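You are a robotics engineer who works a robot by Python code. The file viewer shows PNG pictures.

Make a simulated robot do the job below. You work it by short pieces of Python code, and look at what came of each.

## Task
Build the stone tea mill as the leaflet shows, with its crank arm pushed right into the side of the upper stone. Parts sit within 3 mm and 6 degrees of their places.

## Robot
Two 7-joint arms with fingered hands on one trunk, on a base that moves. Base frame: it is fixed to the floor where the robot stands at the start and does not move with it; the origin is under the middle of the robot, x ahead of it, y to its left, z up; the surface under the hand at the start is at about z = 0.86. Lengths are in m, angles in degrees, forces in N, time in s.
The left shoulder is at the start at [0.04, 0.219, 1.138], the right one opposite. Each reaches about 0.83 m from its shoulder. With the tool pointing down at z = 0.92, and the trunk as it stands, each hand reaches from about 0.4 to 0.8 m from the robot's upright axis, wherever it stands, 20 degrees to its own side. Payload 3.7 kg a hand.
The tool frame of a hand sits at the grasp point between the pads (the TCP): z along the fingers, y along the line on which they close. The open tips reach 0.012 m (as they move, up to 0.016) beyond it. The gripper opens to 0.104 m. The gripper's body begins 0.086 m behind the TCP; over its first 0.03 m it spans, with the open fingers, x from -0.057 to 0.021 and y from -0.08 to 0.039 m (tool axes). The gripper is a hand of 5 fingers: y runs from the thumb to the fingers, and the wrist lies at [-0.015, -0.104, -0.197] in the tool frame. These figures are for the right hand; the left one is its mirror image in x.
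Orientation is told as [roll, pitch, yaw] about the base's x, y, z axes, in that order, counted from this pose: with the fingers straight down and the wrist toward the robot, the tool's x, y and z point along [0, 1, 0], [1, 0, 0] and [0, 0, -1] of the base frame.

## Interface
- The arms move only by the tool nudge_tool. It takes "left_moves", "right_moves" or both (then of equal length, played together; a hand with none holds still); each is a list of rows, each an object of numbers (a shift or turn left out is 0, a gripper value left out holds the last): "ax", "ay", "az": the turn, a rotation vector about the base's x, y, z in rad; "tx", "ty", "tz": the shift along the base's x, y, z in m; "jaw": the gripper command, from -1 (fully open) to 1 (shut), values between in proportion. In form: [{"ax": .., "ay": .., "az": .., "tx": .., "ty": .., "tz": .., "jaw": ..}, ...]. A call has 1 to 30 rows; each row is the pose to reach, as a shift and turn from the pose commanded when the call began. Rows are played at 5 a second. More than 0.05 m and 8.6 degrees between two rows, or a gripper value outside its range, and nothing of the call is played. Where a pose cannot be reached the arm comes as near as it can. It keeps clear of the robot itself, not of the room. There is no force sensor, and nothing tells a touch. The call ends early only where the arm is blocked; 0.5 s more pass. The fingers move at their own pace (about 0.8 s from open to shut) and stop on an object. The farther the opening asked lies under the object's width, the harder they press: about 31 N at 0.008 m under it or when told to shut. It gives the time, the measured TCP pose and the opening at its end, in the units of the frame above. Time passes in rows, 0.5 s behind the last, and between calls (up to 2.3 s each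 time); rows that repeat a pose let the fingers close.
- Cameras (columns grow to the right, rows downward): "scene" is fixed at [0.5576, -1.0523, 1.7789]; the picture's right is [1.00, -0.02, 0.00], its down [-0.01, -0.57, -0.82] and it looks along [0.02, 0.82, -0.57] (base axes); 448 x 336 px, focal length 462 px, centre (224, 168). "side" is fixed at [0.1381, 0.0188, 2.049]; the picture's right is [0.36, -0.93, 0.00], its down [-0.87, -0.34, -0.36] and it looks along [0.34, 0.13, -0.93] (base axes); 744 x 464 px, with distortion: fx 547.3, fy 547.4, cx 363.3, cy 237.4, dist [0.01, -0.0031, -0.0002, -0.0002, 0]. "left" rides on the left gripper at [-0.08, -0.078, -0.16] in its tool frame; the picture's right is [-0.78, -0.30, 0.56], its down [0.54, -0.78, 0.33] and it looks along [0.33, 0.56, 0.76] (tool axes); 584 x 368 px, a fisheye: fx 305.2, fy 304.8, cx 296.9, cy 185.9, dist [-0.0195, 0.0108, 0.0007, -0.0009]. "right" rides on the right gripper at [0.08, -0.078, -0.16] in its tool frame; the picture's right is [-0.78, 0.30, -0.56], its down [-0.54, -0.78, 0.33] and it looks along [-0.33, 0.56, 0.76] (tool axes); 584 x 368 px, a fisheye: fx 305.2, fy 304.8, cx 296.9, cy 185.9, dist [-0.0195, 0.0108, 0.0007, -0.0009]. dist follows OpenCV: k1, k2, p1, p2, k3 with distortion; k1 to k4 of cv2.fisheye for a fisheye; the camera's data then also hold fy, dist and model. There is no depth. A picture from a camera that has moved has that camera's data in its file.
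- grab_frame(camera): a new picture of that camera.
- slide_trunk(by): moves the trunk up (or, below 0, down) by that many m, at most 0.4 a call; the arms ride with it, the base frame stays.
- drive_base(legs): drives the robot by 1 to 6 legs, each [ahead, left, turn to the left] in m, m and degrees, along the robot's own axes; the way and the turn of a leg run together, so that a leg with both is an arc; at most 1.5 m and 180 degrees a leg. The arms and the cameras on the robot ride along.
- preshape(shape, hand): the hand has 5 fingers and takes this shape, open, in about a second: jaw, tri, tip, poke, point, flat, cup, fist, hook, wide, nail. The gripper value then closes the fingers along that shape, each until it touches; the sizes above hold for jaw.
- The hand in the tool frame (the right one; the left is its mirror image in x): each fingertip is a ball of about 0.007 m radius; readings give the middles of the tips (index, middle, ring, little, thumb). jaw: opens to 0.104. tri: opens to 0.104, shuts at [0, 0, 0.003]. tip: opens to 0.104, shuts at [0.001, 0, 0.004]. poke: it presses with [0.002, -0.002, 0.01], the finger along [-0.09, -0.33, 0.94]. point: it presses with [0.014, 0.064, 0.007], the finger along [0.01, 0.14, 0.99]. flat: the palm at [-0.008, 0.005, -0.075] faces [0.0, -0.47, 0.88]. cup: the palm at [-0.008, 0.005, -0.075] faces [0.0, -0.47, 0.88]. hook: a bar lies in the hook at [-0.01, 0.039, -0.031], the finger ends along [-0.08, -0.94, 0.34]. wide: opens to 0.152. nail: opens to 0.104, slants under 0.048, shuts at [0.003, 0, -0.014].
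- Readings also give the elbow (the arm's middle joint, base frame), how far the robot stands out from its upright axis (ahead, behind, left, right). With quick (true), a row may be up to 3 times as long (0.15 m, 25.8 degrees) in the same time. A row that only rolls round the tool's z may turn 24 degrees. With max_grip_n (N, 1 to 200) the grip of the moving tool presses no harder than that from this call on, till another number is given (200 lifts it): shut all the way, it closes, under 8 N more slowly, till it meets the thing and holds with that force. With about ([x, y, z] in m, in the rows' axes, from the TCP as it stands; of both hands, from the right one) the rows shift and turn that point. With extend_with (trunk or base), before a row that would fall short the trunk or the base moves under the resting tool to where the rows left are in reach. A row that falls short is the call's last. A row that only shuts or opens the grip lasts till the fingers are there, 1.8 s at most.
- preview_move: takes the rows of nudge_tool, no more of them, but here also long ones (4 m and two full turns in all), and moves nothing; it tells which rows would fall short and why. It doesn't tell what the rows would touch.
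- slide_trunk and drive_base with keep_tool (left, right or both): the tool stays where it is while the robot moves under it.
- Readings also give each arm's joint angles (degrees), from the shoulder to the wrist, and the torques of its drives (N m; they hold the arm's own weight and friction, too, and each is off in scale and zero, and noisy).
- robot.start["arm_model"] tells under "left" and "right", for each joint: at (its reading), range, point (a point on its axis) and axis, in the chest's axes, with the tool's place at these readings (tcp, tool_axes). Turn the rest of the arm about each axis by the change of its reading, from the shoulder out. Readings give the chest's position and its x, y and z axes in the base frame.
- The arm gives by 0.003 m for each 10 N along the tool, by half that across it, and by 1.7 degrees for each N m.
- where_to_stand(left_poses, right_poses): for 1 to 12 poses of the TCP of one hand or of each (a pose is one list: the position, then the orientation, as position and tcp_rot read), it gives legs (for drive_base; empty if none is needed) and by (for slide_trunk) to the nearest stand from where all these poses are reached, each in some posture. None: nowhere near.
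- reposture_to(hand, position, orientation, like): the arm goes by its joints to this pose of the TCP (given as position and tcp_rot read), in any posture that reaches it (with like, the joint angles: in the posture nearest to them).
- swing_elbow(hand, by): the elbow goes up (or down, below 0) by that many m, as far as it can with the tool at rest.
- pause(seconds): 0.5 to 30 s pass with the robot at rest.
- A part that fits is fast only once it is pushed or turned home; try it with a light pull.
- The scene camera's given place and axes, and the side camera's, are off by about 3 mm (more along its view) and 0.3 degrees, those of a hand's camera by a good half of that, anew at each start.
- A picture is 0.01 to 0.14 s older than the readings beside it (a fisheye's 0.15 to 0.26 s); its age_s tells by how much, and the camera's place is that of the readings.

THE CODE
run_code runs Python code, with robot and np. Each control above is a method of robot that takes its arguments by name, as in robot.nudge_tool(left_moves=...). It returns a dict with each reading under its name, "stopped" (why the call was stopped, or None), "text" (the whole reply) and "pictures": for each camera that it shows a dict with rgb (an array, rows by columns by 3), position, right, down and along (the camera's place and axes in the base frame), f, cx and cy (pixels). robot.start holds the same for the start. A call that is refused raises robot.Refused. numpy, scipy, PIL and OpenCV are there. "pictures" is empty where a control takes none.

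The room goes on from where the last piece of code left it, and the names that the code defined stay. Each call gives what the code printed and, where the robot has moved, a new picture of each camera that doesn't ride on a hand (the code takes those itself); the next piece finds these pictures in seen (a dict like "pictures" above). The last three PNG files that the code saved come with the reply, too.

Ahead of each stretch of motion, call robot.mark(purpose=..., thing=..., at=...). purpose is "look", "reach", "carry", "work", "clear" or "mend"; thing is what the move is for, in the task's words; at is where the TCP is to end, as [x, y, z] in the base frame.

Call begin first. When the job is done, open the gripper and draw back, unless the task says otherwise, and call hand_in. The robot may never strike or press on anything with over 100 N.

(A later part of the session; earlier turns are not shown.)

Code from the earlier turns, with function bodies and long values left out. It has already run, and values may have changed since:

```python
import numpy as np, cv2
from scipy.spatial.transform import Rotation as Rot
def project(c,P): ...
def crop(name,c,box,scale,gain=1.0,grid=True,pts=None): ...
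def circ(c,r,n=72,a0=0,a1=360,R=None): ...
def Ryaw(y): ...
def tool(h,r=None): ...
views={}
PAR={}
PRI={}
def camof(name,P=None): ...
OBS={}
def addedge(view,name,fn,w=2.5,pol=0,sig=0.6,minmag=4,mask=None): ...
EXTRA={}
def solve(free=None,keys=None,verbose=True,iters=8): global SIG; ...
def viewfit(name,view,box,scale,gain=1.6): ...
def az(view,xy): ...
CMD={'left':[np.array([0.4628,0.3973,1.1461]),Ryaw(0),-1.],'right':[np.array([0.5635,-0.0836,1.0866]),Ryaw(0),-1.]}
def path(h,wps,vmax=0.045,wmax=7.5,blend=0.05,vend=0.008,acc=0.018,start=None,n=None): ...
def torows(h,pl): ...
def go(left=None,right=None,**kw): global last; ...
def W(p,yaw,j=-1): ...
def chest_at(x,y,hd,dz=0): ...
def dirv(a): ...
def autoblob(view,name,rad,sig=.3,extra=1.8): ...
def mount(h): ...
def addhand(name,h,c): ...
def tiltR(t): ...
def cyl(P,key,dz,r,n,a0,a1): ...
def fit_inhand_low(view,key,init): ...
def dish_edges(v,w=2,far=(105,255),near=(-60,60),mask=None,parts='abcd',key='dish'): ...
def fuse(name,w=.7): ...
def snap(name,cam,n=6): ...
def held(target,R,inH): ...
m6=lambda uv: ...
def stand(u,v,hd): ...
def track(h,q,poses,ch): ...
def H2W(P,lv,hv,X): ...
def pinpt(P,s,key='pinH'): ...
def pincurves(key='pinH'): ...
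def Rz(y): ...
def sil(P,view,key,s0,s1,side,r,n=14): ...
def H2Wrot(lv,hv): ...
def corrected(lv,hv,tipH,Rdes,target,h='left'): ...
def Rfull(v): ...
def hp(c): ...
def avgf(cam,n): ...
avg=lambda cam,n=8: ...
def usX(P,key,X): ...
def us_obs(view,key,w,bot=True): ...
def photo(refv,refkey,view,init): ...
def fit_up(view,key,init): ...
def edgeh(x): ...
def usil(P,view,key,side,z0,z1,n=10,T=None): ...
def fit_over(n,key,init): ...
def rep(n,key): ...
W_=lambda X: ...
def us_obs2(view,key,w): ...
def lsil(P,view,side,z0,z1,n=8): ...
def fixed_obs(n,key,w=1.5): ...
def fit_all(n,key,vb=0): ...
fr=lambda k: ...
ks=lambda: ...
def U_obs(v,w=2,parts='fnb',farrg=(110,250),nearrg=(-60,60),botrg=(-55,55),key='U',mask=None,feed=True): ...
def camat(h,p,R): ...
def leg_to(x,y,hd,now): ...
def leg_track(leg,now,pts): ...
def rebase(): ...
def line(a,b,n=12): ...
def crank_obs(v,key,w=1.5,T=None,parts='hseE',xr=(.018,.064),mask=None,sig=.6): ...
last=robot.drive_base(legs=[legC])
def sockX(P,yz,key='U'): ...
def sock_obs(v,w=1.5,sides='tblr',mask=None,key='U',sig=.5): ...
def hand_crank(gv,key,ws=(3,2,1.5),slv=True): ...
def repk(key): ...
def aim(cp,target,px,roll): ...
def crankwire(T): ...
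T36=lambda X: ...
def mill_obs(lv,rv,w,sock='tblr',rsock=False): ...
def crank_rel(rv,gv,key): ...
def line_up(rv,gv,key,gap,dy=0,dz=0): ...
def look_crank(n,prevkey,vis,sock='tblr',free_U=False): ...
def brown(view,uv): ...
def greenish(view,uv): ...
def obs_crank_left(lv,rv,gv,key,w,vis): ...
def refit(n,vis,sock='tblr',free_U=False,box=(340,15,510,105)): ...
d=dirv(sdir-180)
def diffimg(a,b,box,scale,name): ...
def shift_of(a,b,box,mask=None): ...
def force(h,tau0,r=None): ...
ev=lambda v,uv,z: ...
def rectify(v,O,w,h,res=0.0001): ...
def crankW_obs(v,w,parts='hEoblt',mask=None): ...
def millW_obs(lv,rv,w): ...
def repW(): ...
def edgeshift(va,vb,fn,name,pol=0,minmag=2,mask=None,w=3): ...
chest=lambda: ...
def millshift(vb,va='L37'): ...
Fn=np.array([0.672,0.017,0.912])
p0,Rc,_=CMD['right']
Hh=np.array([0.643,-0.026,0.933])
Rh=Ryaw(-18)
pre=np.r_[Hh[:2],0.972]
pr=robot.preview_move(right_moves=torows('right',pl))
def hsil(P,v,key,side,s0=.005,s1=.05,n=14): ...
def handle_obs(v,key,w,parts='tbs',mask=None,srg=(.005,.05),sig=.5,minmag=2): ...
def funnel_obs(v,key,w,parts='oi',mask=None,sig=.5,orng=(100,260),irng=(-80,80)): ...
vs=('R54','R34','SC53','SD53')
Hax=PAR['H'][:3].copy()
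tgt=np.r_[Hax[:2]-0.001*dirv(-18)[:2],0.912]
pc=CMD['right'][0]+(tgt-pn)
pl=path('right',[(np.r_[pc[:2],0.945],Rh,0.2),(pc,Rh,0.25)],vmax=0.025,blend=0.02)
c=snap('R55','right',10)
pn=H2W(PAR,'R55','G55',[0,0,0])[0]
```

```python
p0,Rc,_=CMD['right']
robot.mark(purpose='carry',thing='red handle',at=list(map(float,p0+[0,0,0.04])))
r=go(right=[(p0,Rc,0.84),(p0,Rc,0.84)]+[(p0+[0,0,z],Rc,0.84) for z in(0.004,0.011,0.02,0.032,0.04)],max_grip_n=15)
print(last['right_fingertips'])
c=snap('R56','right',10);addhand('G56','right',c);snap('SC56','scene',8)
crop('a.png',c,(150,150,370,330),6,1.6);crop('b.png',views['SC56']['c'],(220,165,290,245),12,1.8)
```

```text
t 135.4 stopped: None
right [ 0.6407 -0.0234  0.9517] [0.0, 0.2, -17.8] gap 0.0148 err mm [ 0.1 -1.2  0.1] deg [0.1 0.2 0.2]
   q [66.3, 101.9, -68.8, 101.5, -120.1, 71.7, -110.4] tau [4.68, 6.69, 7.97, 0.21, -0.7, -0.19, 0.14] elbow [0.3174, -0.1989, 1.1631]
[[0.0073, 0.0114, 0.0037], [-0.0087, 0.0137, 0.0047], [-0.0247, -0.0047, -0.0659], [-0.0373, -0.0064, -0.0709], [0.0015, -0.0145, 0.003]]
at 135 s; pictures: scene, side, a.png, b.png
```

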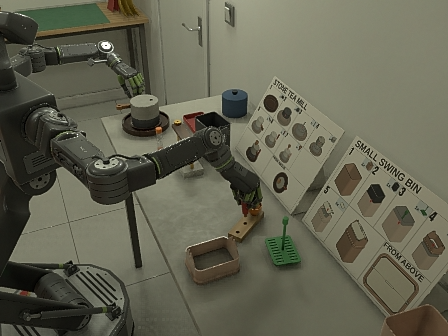

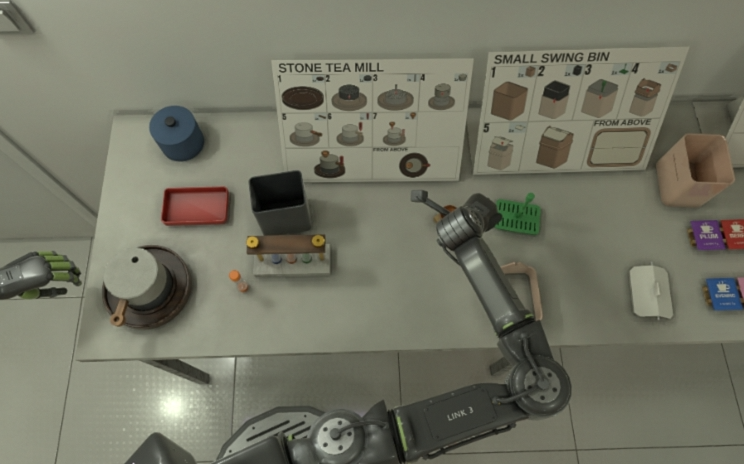

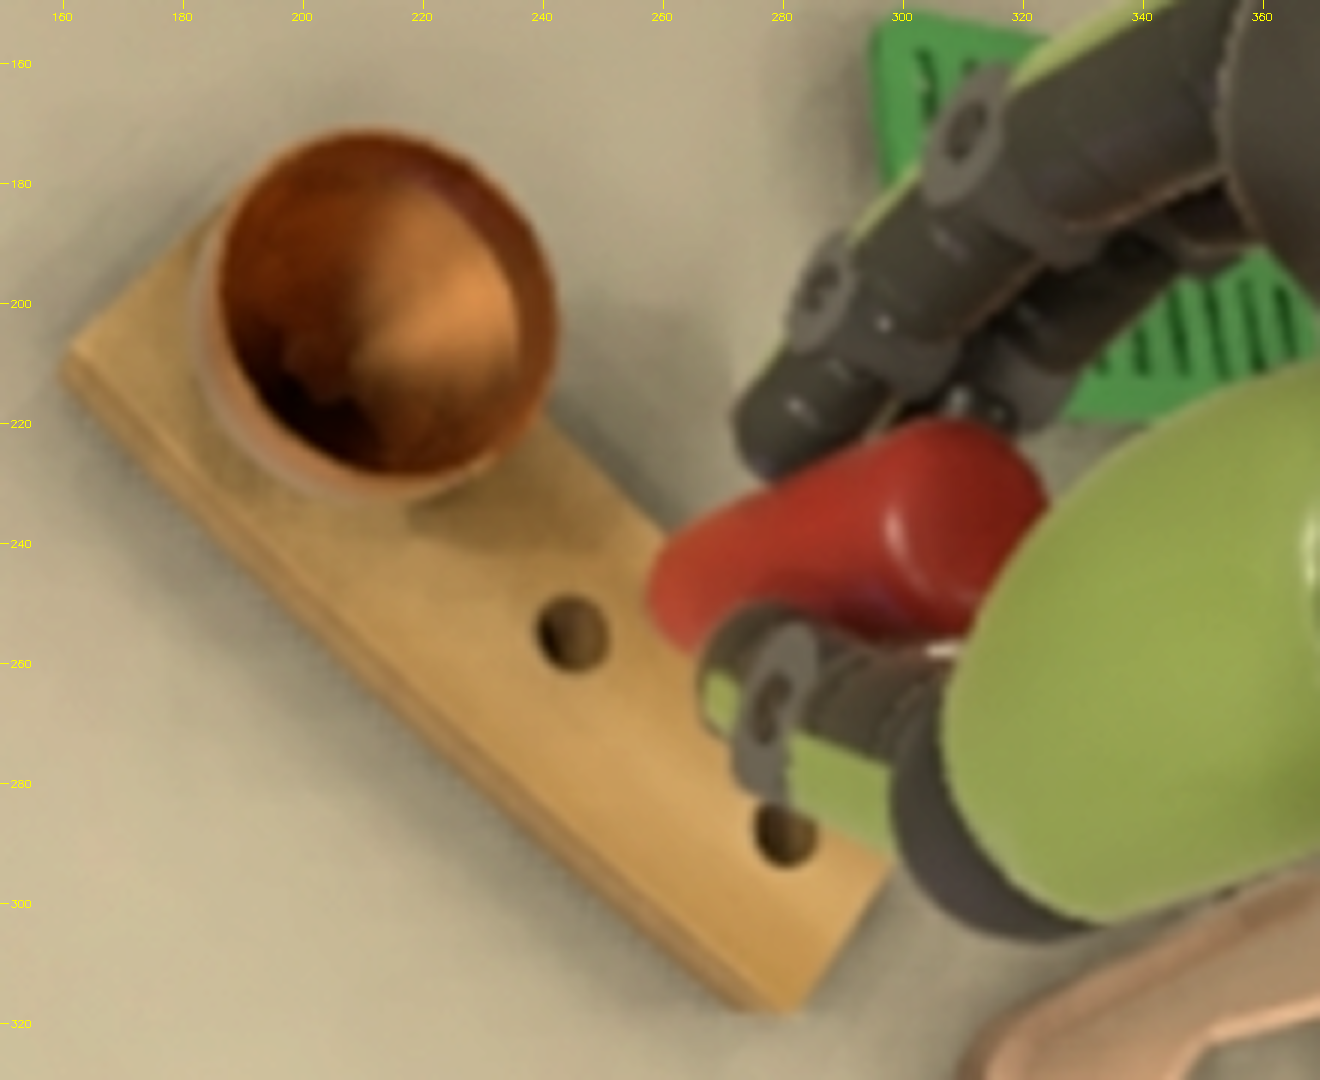

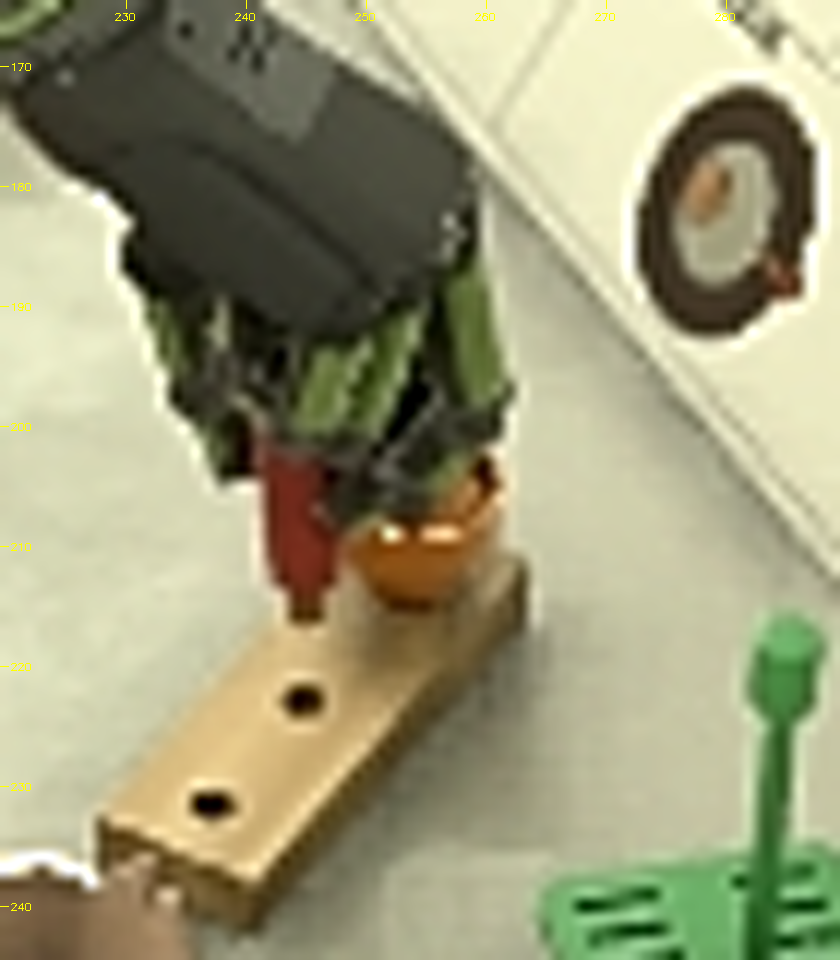

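```python
p0,Rc,_=CMD['right'];E=np.array([0.1855,0.5739,0.9592]);Re=Ryaw(82)
hov=np.r_[E[:2]+[-0.0005,0.002],1.019]
pl=path('right',[(np.r_[p0[:2]+[-0.015,0.02],1.06],Ryaw(-10),0.84),(np.array([0.46,0.22,1.10]),Ryaw(28),0.84),(np.r_[hov[:2]+[0.02,-0.025],1.085],Ryaw(78),0.84),(hov,Re,0.84)],blend=0.06,vmax=0.046,vend=0.006,acc=0.015)
print(len(pl));pr=robot.preview_move(right_moves=torows('right',pl));print(pr['text'][:200]);print(np.round([p for p,R,j in pl],3))
if pr['text'].startswith('every row'):
    robot.mark(purpose='carry',thing="red handle, into the crank arm's eye",at=list(map(float,hov)))
    r=go(right=pl);print(last['right_fingertips'])
    c=snap('R57','right',10);addhand('G57','right',c);snap('L57','left',10);snap('SC57','scene',8)
    crop('a.png',views['L57']['c'],(340,0,470,100),11,1.8);crop('b.png',c,(190,180,370,368),6,1.6)
```

```text
22
every row is in reach
right fingertips at the last pose, as now bent (base frame): [[0.18, 0.586, 1.017], [0.196, 0.586, 1.016], [0.21, 0.565, 1.085], [0.222, 0.563, 1.091], [0.183, 0.559, 1.017]]
[[ 0.639 -0.02   0.966]
 [ 0.635 -0.014  0.995]
 [ 0.626 -0.002  1.034]
 [ 0.609  0.02   1.059]
 [ 0.585  0.053  1.07 ]
 [ 0.557  0.089  1.076]
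 [ 0.53   0.125  1.083]
 [ 0.503  0.162  1.089]
 [ 0.476  0.198  1.095]
 [ 0.449  0.234  1.098]
 [ 0.421  0.27   1.098]
 [ 0.393  0.306  1.096]
 [ 0.366  0.343  1.094]
 [ 0.338  0.379  1.093]
 [ 0.31   0.415  1.091]
 [ 0.282  0.451  1.09 ]
 [ 0.254  0.487  1.088]
 [ 0.227  0.522  1.085]
 [ 0.205  0.551  1.068]
 [ 0.192  0.567  1.043]
 [ 0.187  0.574  1.024]
 [ 0.185  0.576  1.019]]
t 141.1 stopped: None
right [0.1857 0.5739 1.0185] [-0.1, -0.1, 81.8] gap 0.0152 err mm [ 0.7 -2.  -0.5] deg [ 0.1 -0.1 -0.2]
   q [90.3, 9.5, -75.4, 99.1, -116.8, 81.2, -128.5] tau [16.68, 0.48, 8.04, 0.22, -0.41, -0.48, 0.14] elbow [0.3671, 0.2495, 1.1437]
[[0.0085, 0.0101, 0.0033], [-0.0089, 0.0129, 0.0039], [-0.025, -0.004, -0.0655], [-0.0373, -0.0064, -0.0709], [0.0008, -0.0147, 0.0018]]
at 141 s; pictures: scene, side, a.png, b.png
```

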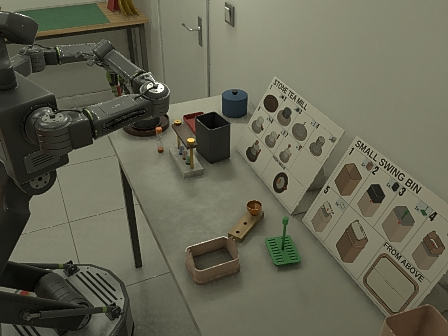

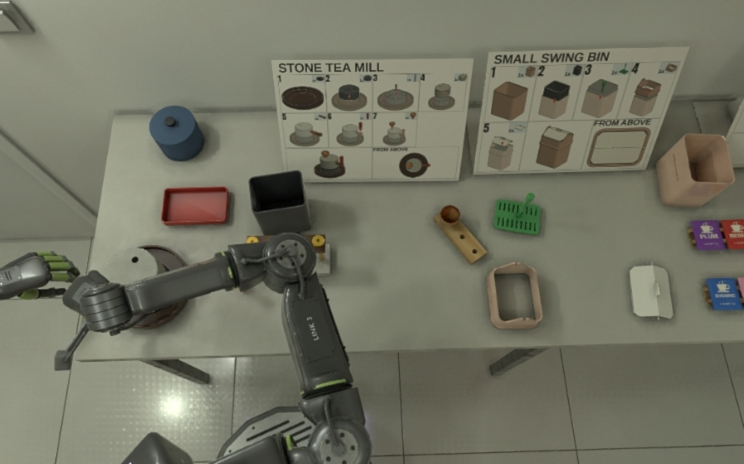

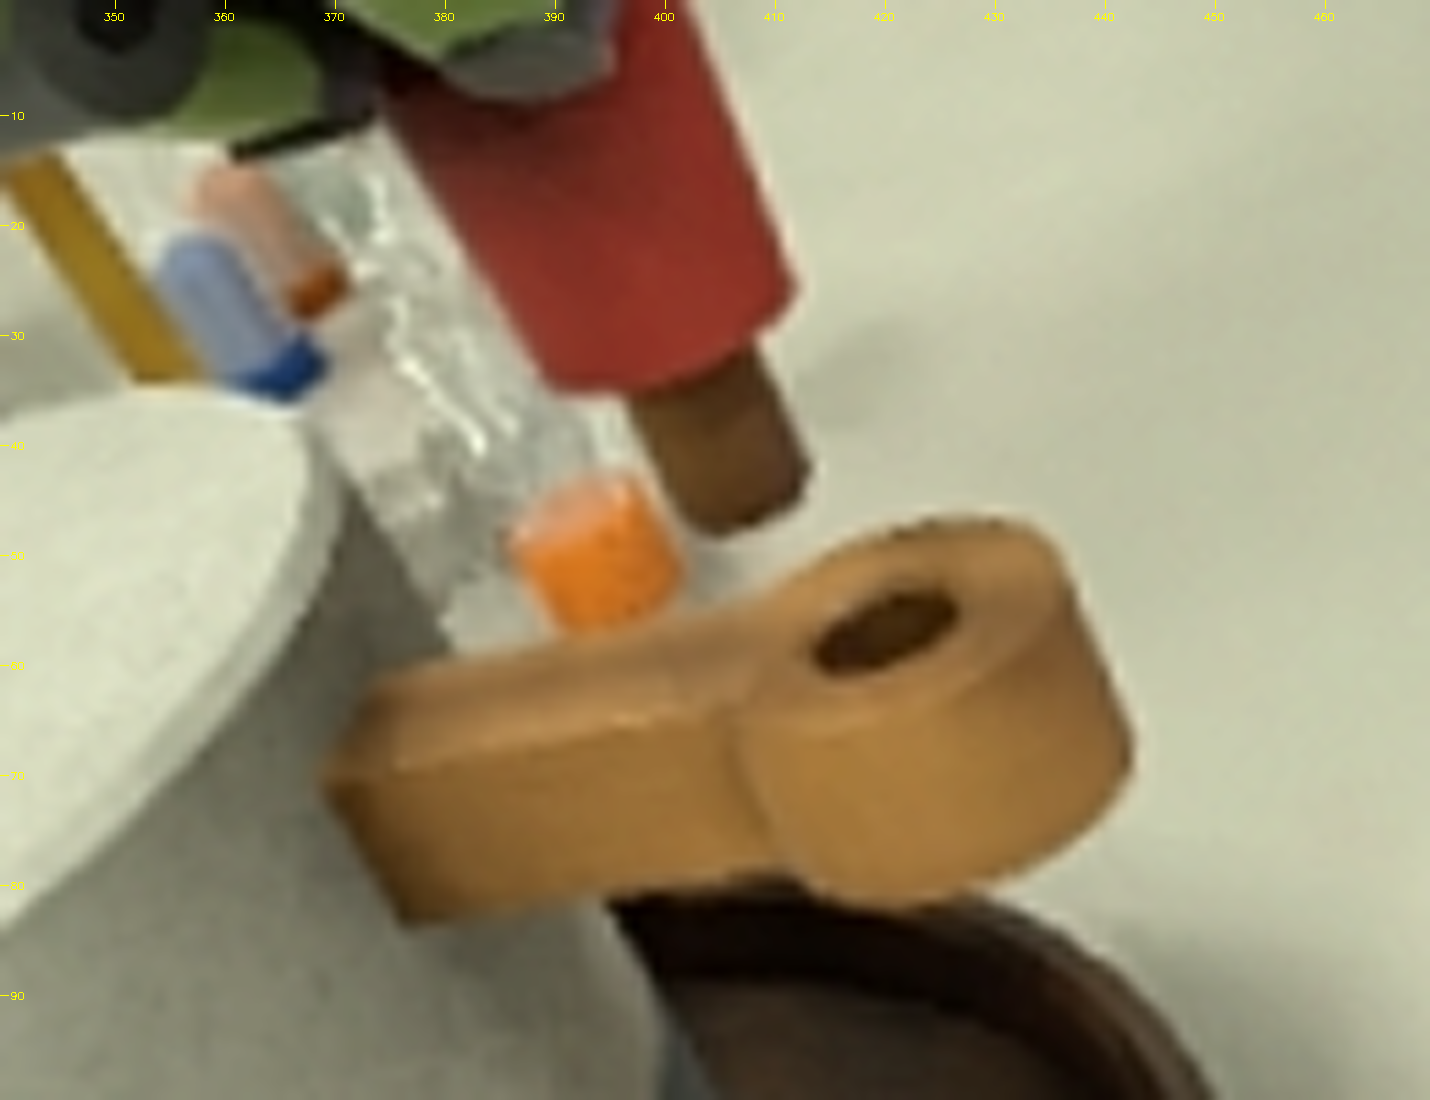

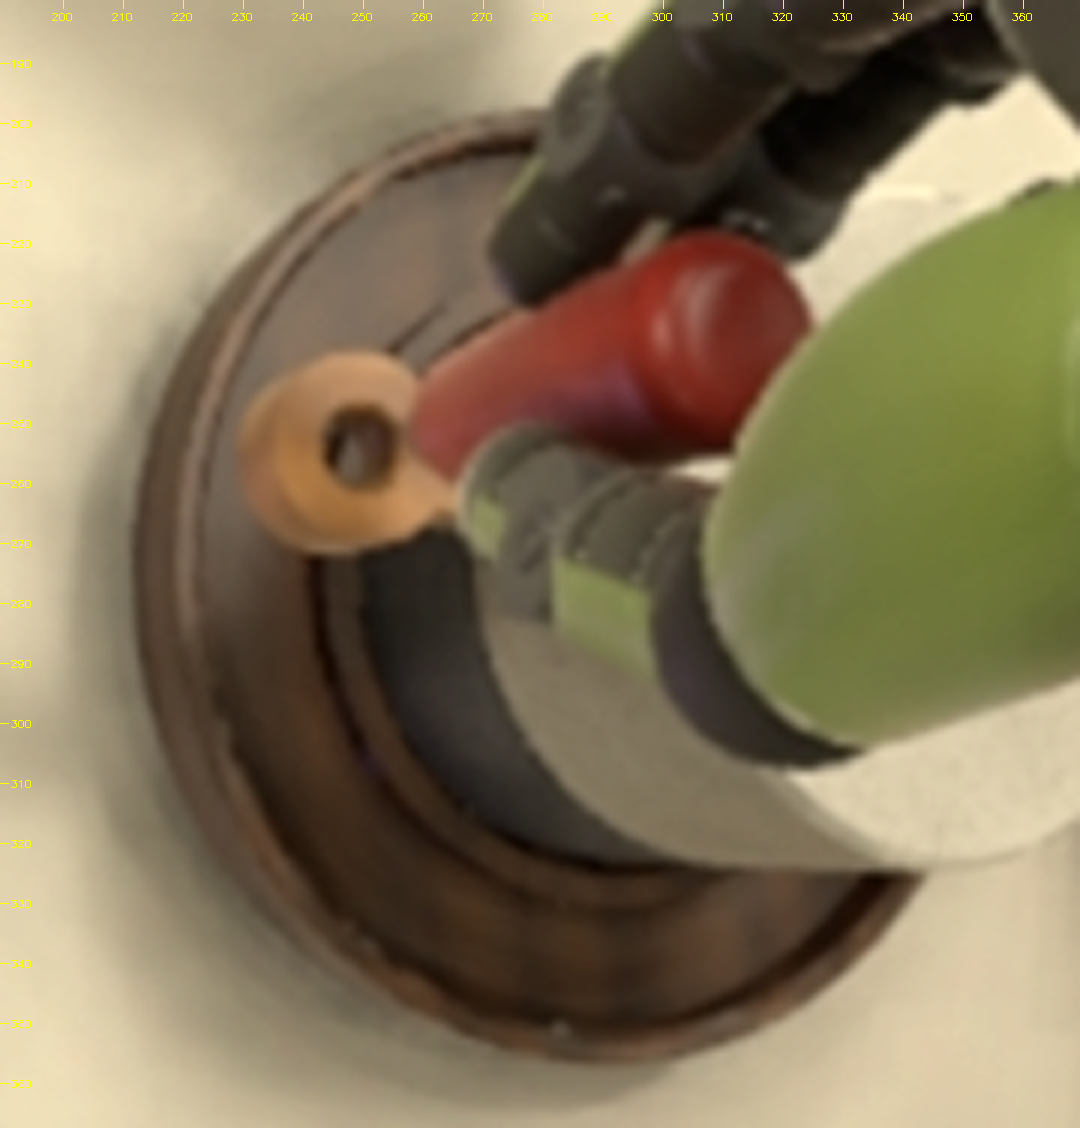

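```python
PAR['ST']=np.array([0.0049,0.0125]);PRI['ST']=(PAR['ST'].copy(),[.001,.003])
def stubsil(P,v,key,side,n=8):
    ax=tiltR(P[key][3:5])@[0,0,-1.];X=P[key][:3]+np.outer(P['HD'][2]+np.linspace(.0045,.0105,n),ax)
    nn=np.cross(ax,X-camof(v,P)['position']);nn/=np.linalg.norm(nn,axis=1,keepdims=True);return X+side*P['ST'][0]*nn
def handle_look(n,prev=None,stub=True,fit=True,eyeR='hEo',extra=()):
    lv,rv,gv,key='L%d'%n,'R%d'%n,'G%d'%n,'h%d'%n
    if key not in PAR:
        if prev is None: PAR[key]=np.r_[H2W(PAR,rv,gv,[-.0005,-.0007,.0197])[0],0,0]
        else:
            m=int(prev[1:]);Ra=H2Wrot('R%d'%m,'G%d'%m);Rb=H2Wrot(rv,gv);th=Ra.T@(PAR[prev][:3]-H2W(PAR,'R%d'%m,'G%d'%m,[0,0,0])[0]);ax=Rb@Ra.T@tiltR(PAR[prev][3:5])[:,2]
            PAR[key]=np.r_[H2W(PAR,rv,gv,th)[0],-ax[1],ax[0]]
        PRI[key]=(PAR[key].copy(),[.004,.004,.002,.1,.1])
    for k in [k for k in OBS if k[0] in(lv,rv)]: OBS.pop(k)
    for w in(3,2,1.5,1.5):
        hp=lambda v,s:project(camof(v),PAR[key][:3]+tiltR(PAR[key][3:5])@[0,0,-s])[0]
        fl=hp(lv,.036)[1]
        handle_obs(lv,key,w,'bs',srg=(.034,.054),mask=lambda uv:uv[:,1]>fl-3)
        handle_obs(rv,key,w,'tbs',srg=(.003,.052),mask=lambda uv:~((uv[:,0]>264)&(uv[:,0]<300)&(uv[:,1]>244))&~((uv[:,0]>310)&(uv[:,1]>232)))
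        if stub:
            for sd in(1,-1): addedge(lv,key+'_st%d'%sd,lambda P,sd=sd:stubsil(P,lv,key,sd),w,sig=.5,minmag=3)
            a=az(lv,PAR[key]);addedge(lv,key+'_tip',lambda P:cyl(P,key,-P['HD'][2]-P['ST'][1],P['ST'][0]-.0005,8,a-50,a+50),w,sig=.5,minmag=3)
        crankW_obs(lv,w,'hEobt' if stub else 'ob');crankW_obs(rv,w,eyeR,mask=lambda uv:(uv[:,0]<hp(rv,.056)[0]-11)|(uv[:,1]>263)&(uv[:,0]<258))
        millW_obs(lv,None,w)
        for nm in('dish_bot','dish_rimfar'): OBS.pop((lv,nm),None)
        b=az(rv,PAR['U'])-np.degrees(PAR['U'][5])
        addedge(rv,'U_bot',lambda P:usX(P,'U',circ([0,0,-P['ub'][0]],.055,30,b-20,b+75)),w,minmag=3,pol=-1,sig=.6,mask=lambda uv:uv[:,1]>290)
        solve(lambda k:k in(key,'ST','KW','U','LS','v_'+lv,'v_'+rv)+extra,[k for k in OBS if k[0] in(lv,rv)],0)
    return hrel(n)
def hrel(n):
    key='h%d'%n;Rk=Rfull(PAR['KW'][3:]);Et=usX(PAR,'KW',[0,0,PAR['KD'][2]])[0];ax=tiltR(PAR[key][3:5])[:,2]
    tip=PAR[key][:3]-ax*(PAR['HD'][2]+PAR['ST'][1]);Rs=Rz(np.degrees(PAR['KW'][5]))
    print('eye top',Et,'| tip rel (in,left,up) mm',np.round(Rs.T@(tip-Et)*1000,2),'lean(in,left) deg',np.round(np.degrees((Rs.T@ax)[:2]),1),'eye axis',np.round(np.degrees((Rs.T@Rk[:,2])[:2]),1),'ST',PAR['ST'])
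    print('eye from axis',np.hypot(*(PAR['KW'][:2]-PAR['U'][:2])),'U',PAR['U'][:3],'LS',PAR['LS'][:2],'v',PAR['v_R%d'%n],PAR['v_L%d'%n])
    return Et,tip,ax
PAR['U'][:2]-=0.0016*d[:2];PAR['KW'][:2]-=0.0016*d[:2];PRI['U']=(PAR['U'].copy(),[.003,.003,.0005,.002,.002,.05]);PRI['KW']=(PAR['KW'].copy(),[.003,.003,.001,.015,.015,.03])
handle_look(57)
viewfit('a.png','L57',(340,0,470,100),11,1.8);viewfit('b.png','R57',(210,200,340,300),10,1.6)
```

```text
eye top [0.1855 0.5745 0.9591] | tip rel (in,left,up) mm [ 4.32  0.85 11.73] lean(in,left) deg [-3.1 -1.8] eye axis [-1.6  2.1] ST [0.0048 0.0129]
eye from axis 0.09627313001173925 U [0.2804 0.5913 0.9722] LS [0.2797 0.5913] v [ 0.0004  0.0001  0.0004  0.0002 -0.0004  0.0008] [ 0.0009  0.     -0.0002  0.0004 -0.0008 -0.0003]
at 141 s; pictures: a.png, b.png
```

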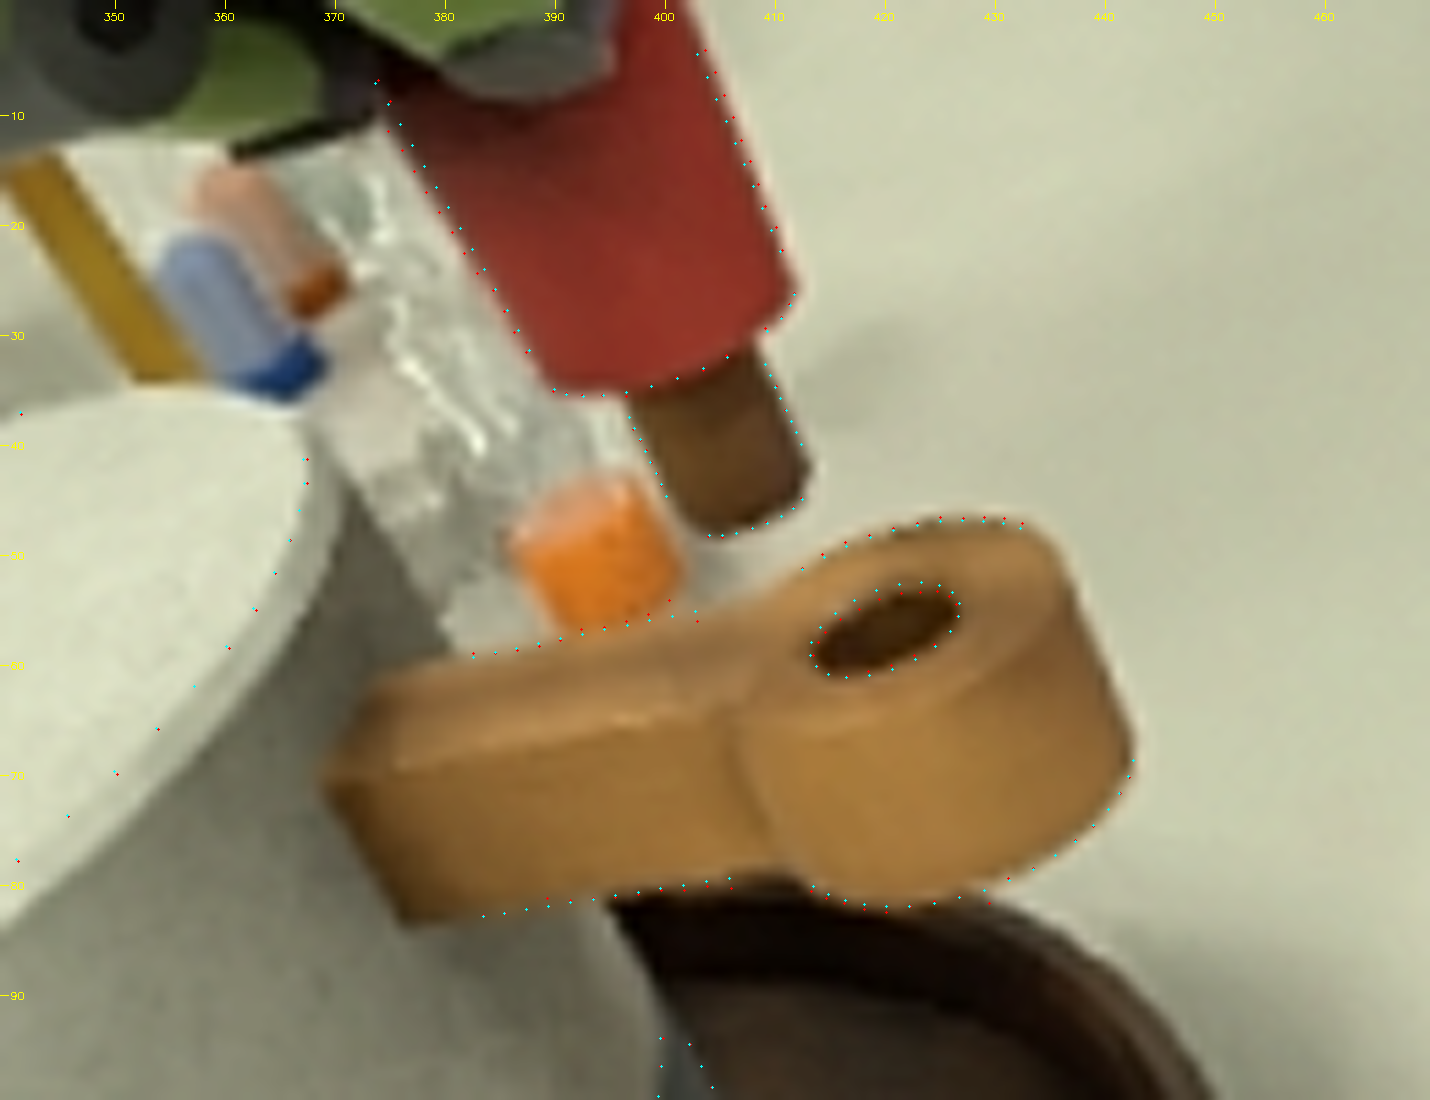

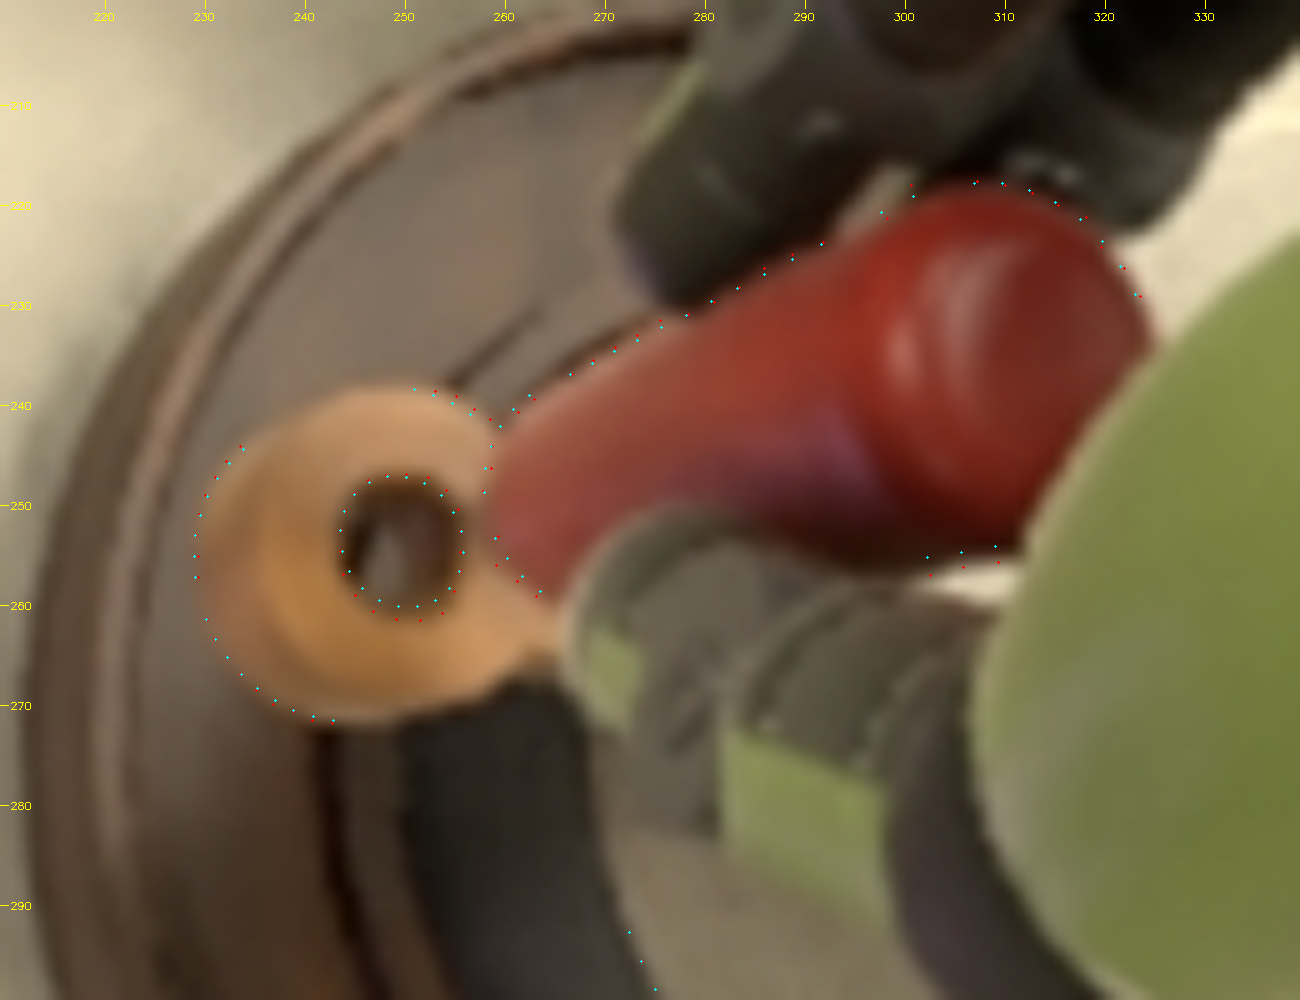

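```python
PRI['HD']=(PAR['HD'].copy(),[.0004,.0004,.001,.0005])
Et,tip,ax=handle_look(57,extra=('HD',));print(PAR['HD'])
def handle_cmd(n,up,lean=(-1.8,1.0),dxy=(0,0)):
    Et,tip,ax=hrel(n);rv,gv='R%d'%n,'G%d'%n;Rs=Rz(np.degrees(PAR['KW'][5]))
    ad=Rs@np.r_[np.radians(lean),1];ad/=np.linalg.norm(ad);dR=Rot.from_rotvec(np.cross(ax,ad)).as_matrix()
    Rn=H2Wrot(rv,gv);pn=H2W(PAR,rv,gv,[0,0,0])[0];tipH=Rn.T@(tip-pn)
    return corrected(rv,gv,tipH,dR@Rn,Et+ad*up+Rs@np.r_[dxy,0],'right')+(ad,)
p1,Rc,ad=handle_cmd(57,0.003);p0=CMD['right'][0];print((p1-p0)*1000)
robot.mark(purpose='carry',thing="red handle, into the crank arm's eye",at=list(map(float,p1)))
r=go(right=[(p1+ad*0.005,Rc,0.84),(p1+ad*0.0015,Rc,0.84),(p1,Rc,0.84)])
def hlook(n,prev,**kw):
    c=snap('R%d'%n,'right',10);addhand('G%d'%n,'right',c);snap('L%d'%n,'left',10)
    o=handle_look(n,prev,**kw)
    viewfit('a.png','L%d'%n,(350,0,470,100),11,1.8);viewfit('b.png','R%d'%n,(210,200,340,300),10,1.6);return o
hlook(58,'h57')
```

```text
eye top [0.1855 0.5745 0.9591] | tip rel (in,left,up) mm [ 4.61  0.32 11.5 ] lean(in,left) deg [-3.1 -1.5] eye axis [-1.6  2.1] ST [0.0048 0.0132]
eye from axis 0.0962914602655137 U [0.2805 0.5914 0.9722] LS [0.2797 0.5914] v [ 0.0006  0.0002  0.0001  0.0002 -0.0004  0.0006] [ 0.0009  0.0002 -0.0001  0.0003 -0.0007 -0.0003]
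[0.0116 0.0089 0.0557 0.0017]
eye top [0.1855 0.5745 0.9591] | tip rel (in,left,up) mm [ 4.61  0.32 11.5 ] lean(in,left) deg [-3.1 -1.5] eye axis [-1.6  2.1] ST [0.0048 0.0132]
eye from axis 0.0962914602655137 U [0.2805 0.5914 0.9722] LS [0.2797 0.5914] v [ 0.0006  0.0002  0.0001  0.0002 -0.0004  0.0006] [ 0.0009  0.0002 -0.0001  0.0003 -0.0007 -0.0003]
[-3.8779  1.173  -8.4646]
t 142.0 stopped: None
right [0.1831 0.5743 1.0105] [0.5, 2.6, 81.8] gap 0.0152 err mm [ 2.  -2.8 -0. ] deg [ 0.2  0.  -0.1]
   q [89.9, 8.4, -75.8, 97.0, -114.9, 81.7, -129.3] tau [15.84, -0.77, 7.55, 0.68, -0.61, -0.52, 0.16] elbow [0.3668, 0.2554, 1.139]
eye top [0.1853 0.5747 0.959 ] | tip rel (in,left,up) mm [ 1.21 -2.46  2.7 ] lean(in,left) deg [-2.   2.4] eye axis [-1.7  1.9] ST [0.0048 0.0143]
eye from axis 0.09626551618169402 U [0.2803 0.5915 0.9721] LS [0.2791 0.5918] v [ 0.0004  0.0006  0.0003  0.0005 -0.0004  0.0004] [ 0.0007  0.0004 -0.0002  0.0004 -0.0007 -0.0004]
at 142 s; pictures: scene, side, a.png, b.png
```

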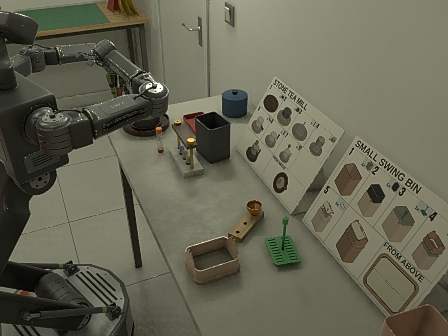

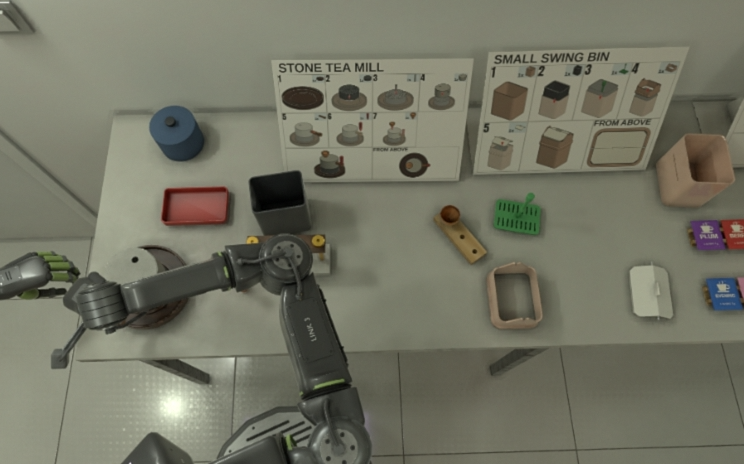

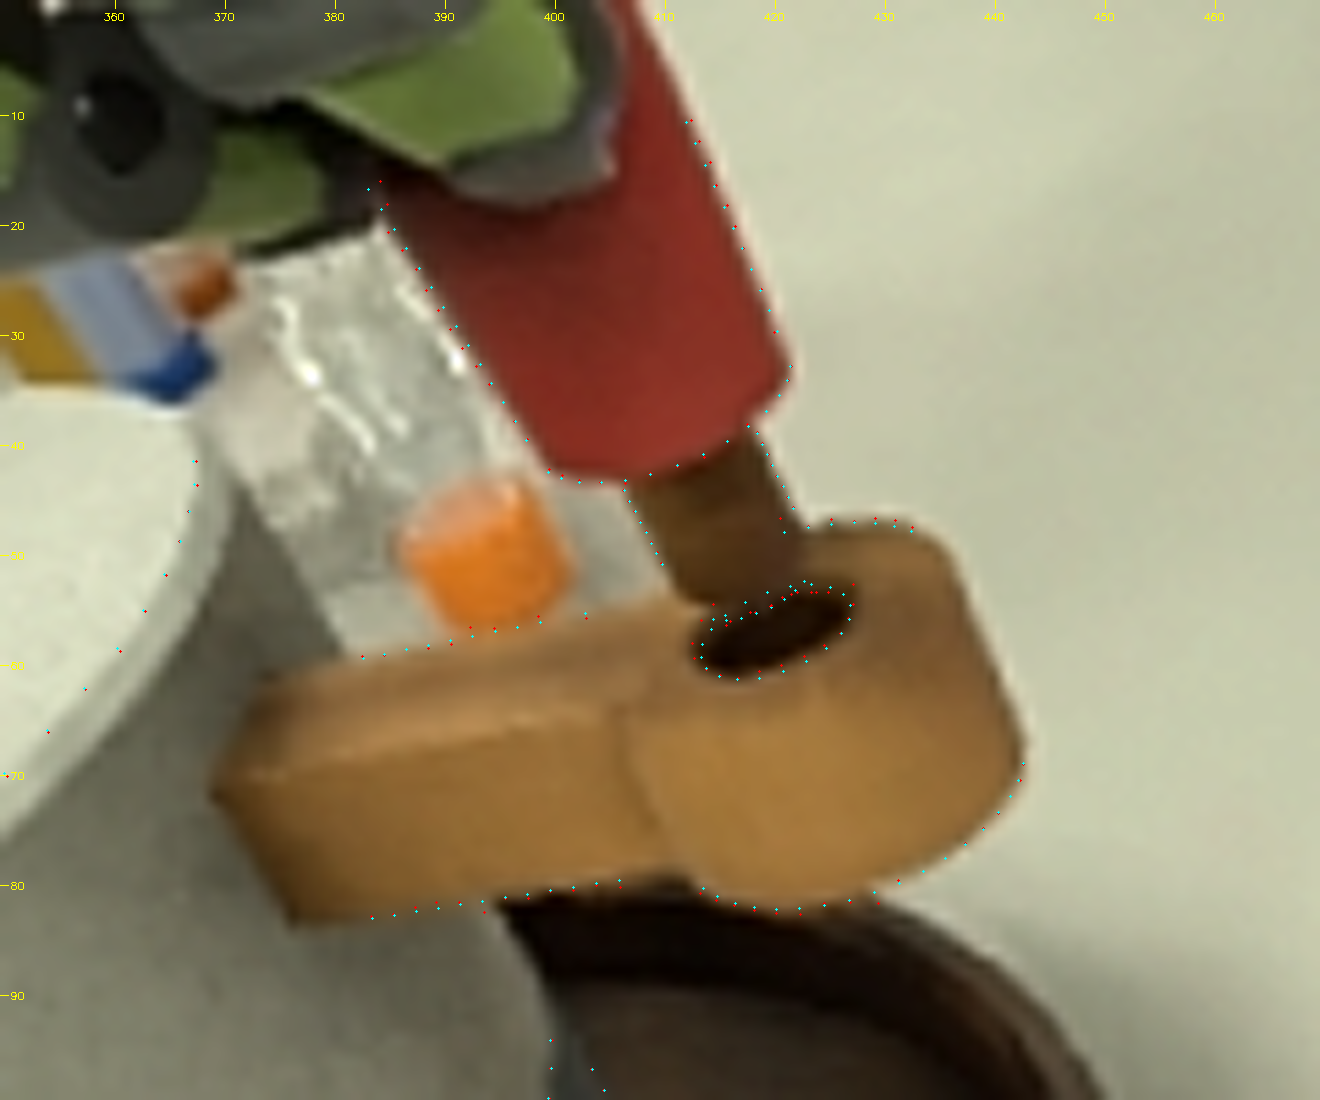

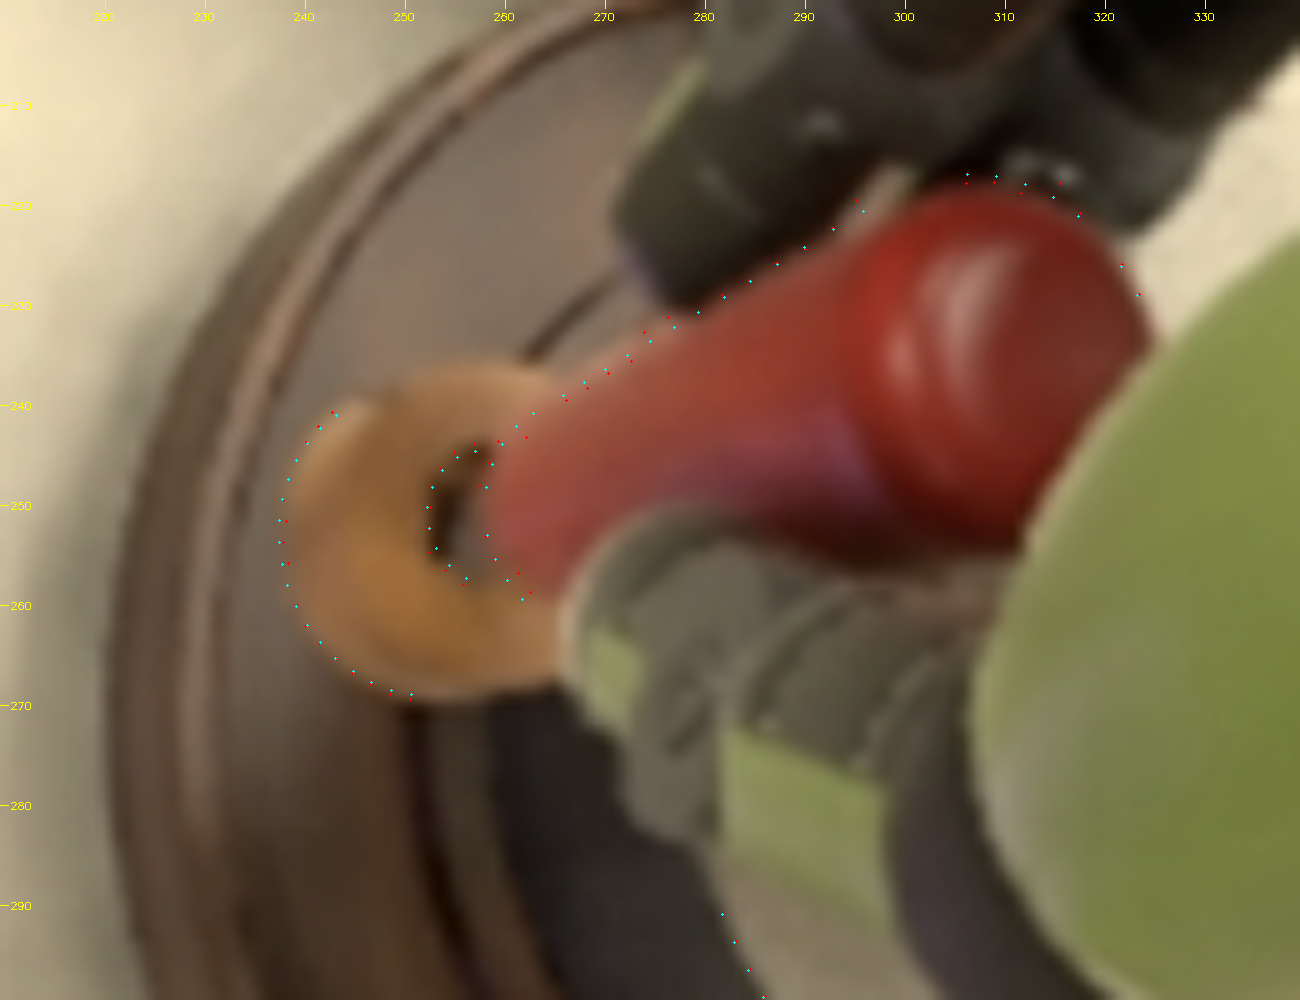

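```python
print('in-hand shift',shift_of('R57','R58',(296,216,326,250)))
PAR['ST'][:]=[0.0048,0.0132]
def inhand(n):
    key='h%d'%n;Ra=H2Wrot('R%d'%n,'G%d'%n);return Ra.T@(PAR[key][:3]-H2W(PAR,'R%d'%n,'G%d'%n,[0,0,0])[0]),Ra.T@tiltR(PAR[key][3:5])[:,2]
print(inhand(57),inhand(58))
def joint_fit(ns):
    """one in-hand pose for several looks"""
    th,ax=inhand(ns[0]);PAR['hH']=np.r_[th,-ax[1],ax[0]];PRI['hH']=(PAR['hH'].copy(),[.003,.003,.002,.1,.1])
    for n in ns:
        def f(P,n=n):
            rv,gv,key='R%d'%n,'G%d'%n,'h%d'%n
            X=H2W(P,rv,gv,np.vstack([P['hH'][:3],P['hH'][:3]-.07*tiltR(P['hH'][3:5])[:,2]]))
            Y=np.vstack([P[key][:3],P[key][:3]-.07*tiltR(P[key][3:5])[:,2]]);return ((X-Y)/.0001).ravel()
        EXTRA['hH%d'%n]=f
    vv=['%s%d'%(a,n) for a in 'LR' for n in ns]
    solve(lambda k:k in ['hH','KW','U','LS']+['h%d'%n for n in ns]+['v_'+v for v in vv],[k for k in OBS if k[0] in vv],1)
    for n in ns: EXTRA.pop('hH%d'%n)
    print('hH',PAR['hH'],SIG['hH']*1000)
print(EXTRA.keys())
OBS.pop(('L58','h58_tip'),None)
crankW_obs('L58',1.5,'h',mask=lambda uv:uv[:,1]-56.5>-(uv[:,0]-420)*.4+.5)
joint_fit([57,58]);hrel(57);hrel(58)
viewfit('a.png','L58',(350,0,470,100),11,1.8);viewfit('b.png','R58',(210,200,340,300),10,1.6)
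```

```text
in-hand shift [0.12 0.   0.98]
(array([-0.0014, -0.0007,  0.021 ]), array([-0.0406,  0.0404,  0.9984])) (array([-0.0009, -0.0005,  0.0207]), array([-0.0155,  0.0561,  0.9983]))
dict_keys(['ls2z', 'feedz'])
  res ('R57', 'KW_far') 4 0.51
  res ('R58', 'h58_sil1') 13 0.59
  res ('R58', 'KW_hole') 9 0.61
hH [-0.0013 -0.0007  0.0208 -0.0427 -0.0359] [0.2409 0.23   0.3521 3.7117 3.7647]
eye top [0.1854 0.5747 0.959 ] | tip rel (in,left,up) mm [ 4.7   0.09 11.46] lean(in,left) deg [-3.1 -1.3] eye axis [-1.5  2.2] ST [0.0048 0.0132]
eye from axis 0.09637643745868034 U [0.2805 0.5915 0.972 ] LS [0.2795 0.5916] v [ 0.0007  0.0002  0.0002  0.0001 -0.0005  0.0006] [ 0.0007  0.0002 -0.0001  0.0003 -0.0006 -0.0004]
eye top [0.1854 0.5747 0.959 ] | tip rel (in,left,up) mm [ 0.79 -1.26  3.97] lean(in,left) deg [-1.7  1.1] eye axis [-1.5  2.2] ST [0.0048 0.0132]
eye from axis 0.09637643745868034 U [0.2805 0.5915 0.972 ] LS [0.2795 0.5916] v [ 0.0003  0.0006  0.0001  0.0005 -0.0003  0.0003] [ 0.0008  0.0004 -0.0001  0.0004 -0.0007 -0.0001]
at 142 s; pictures: a.png, b.png
```

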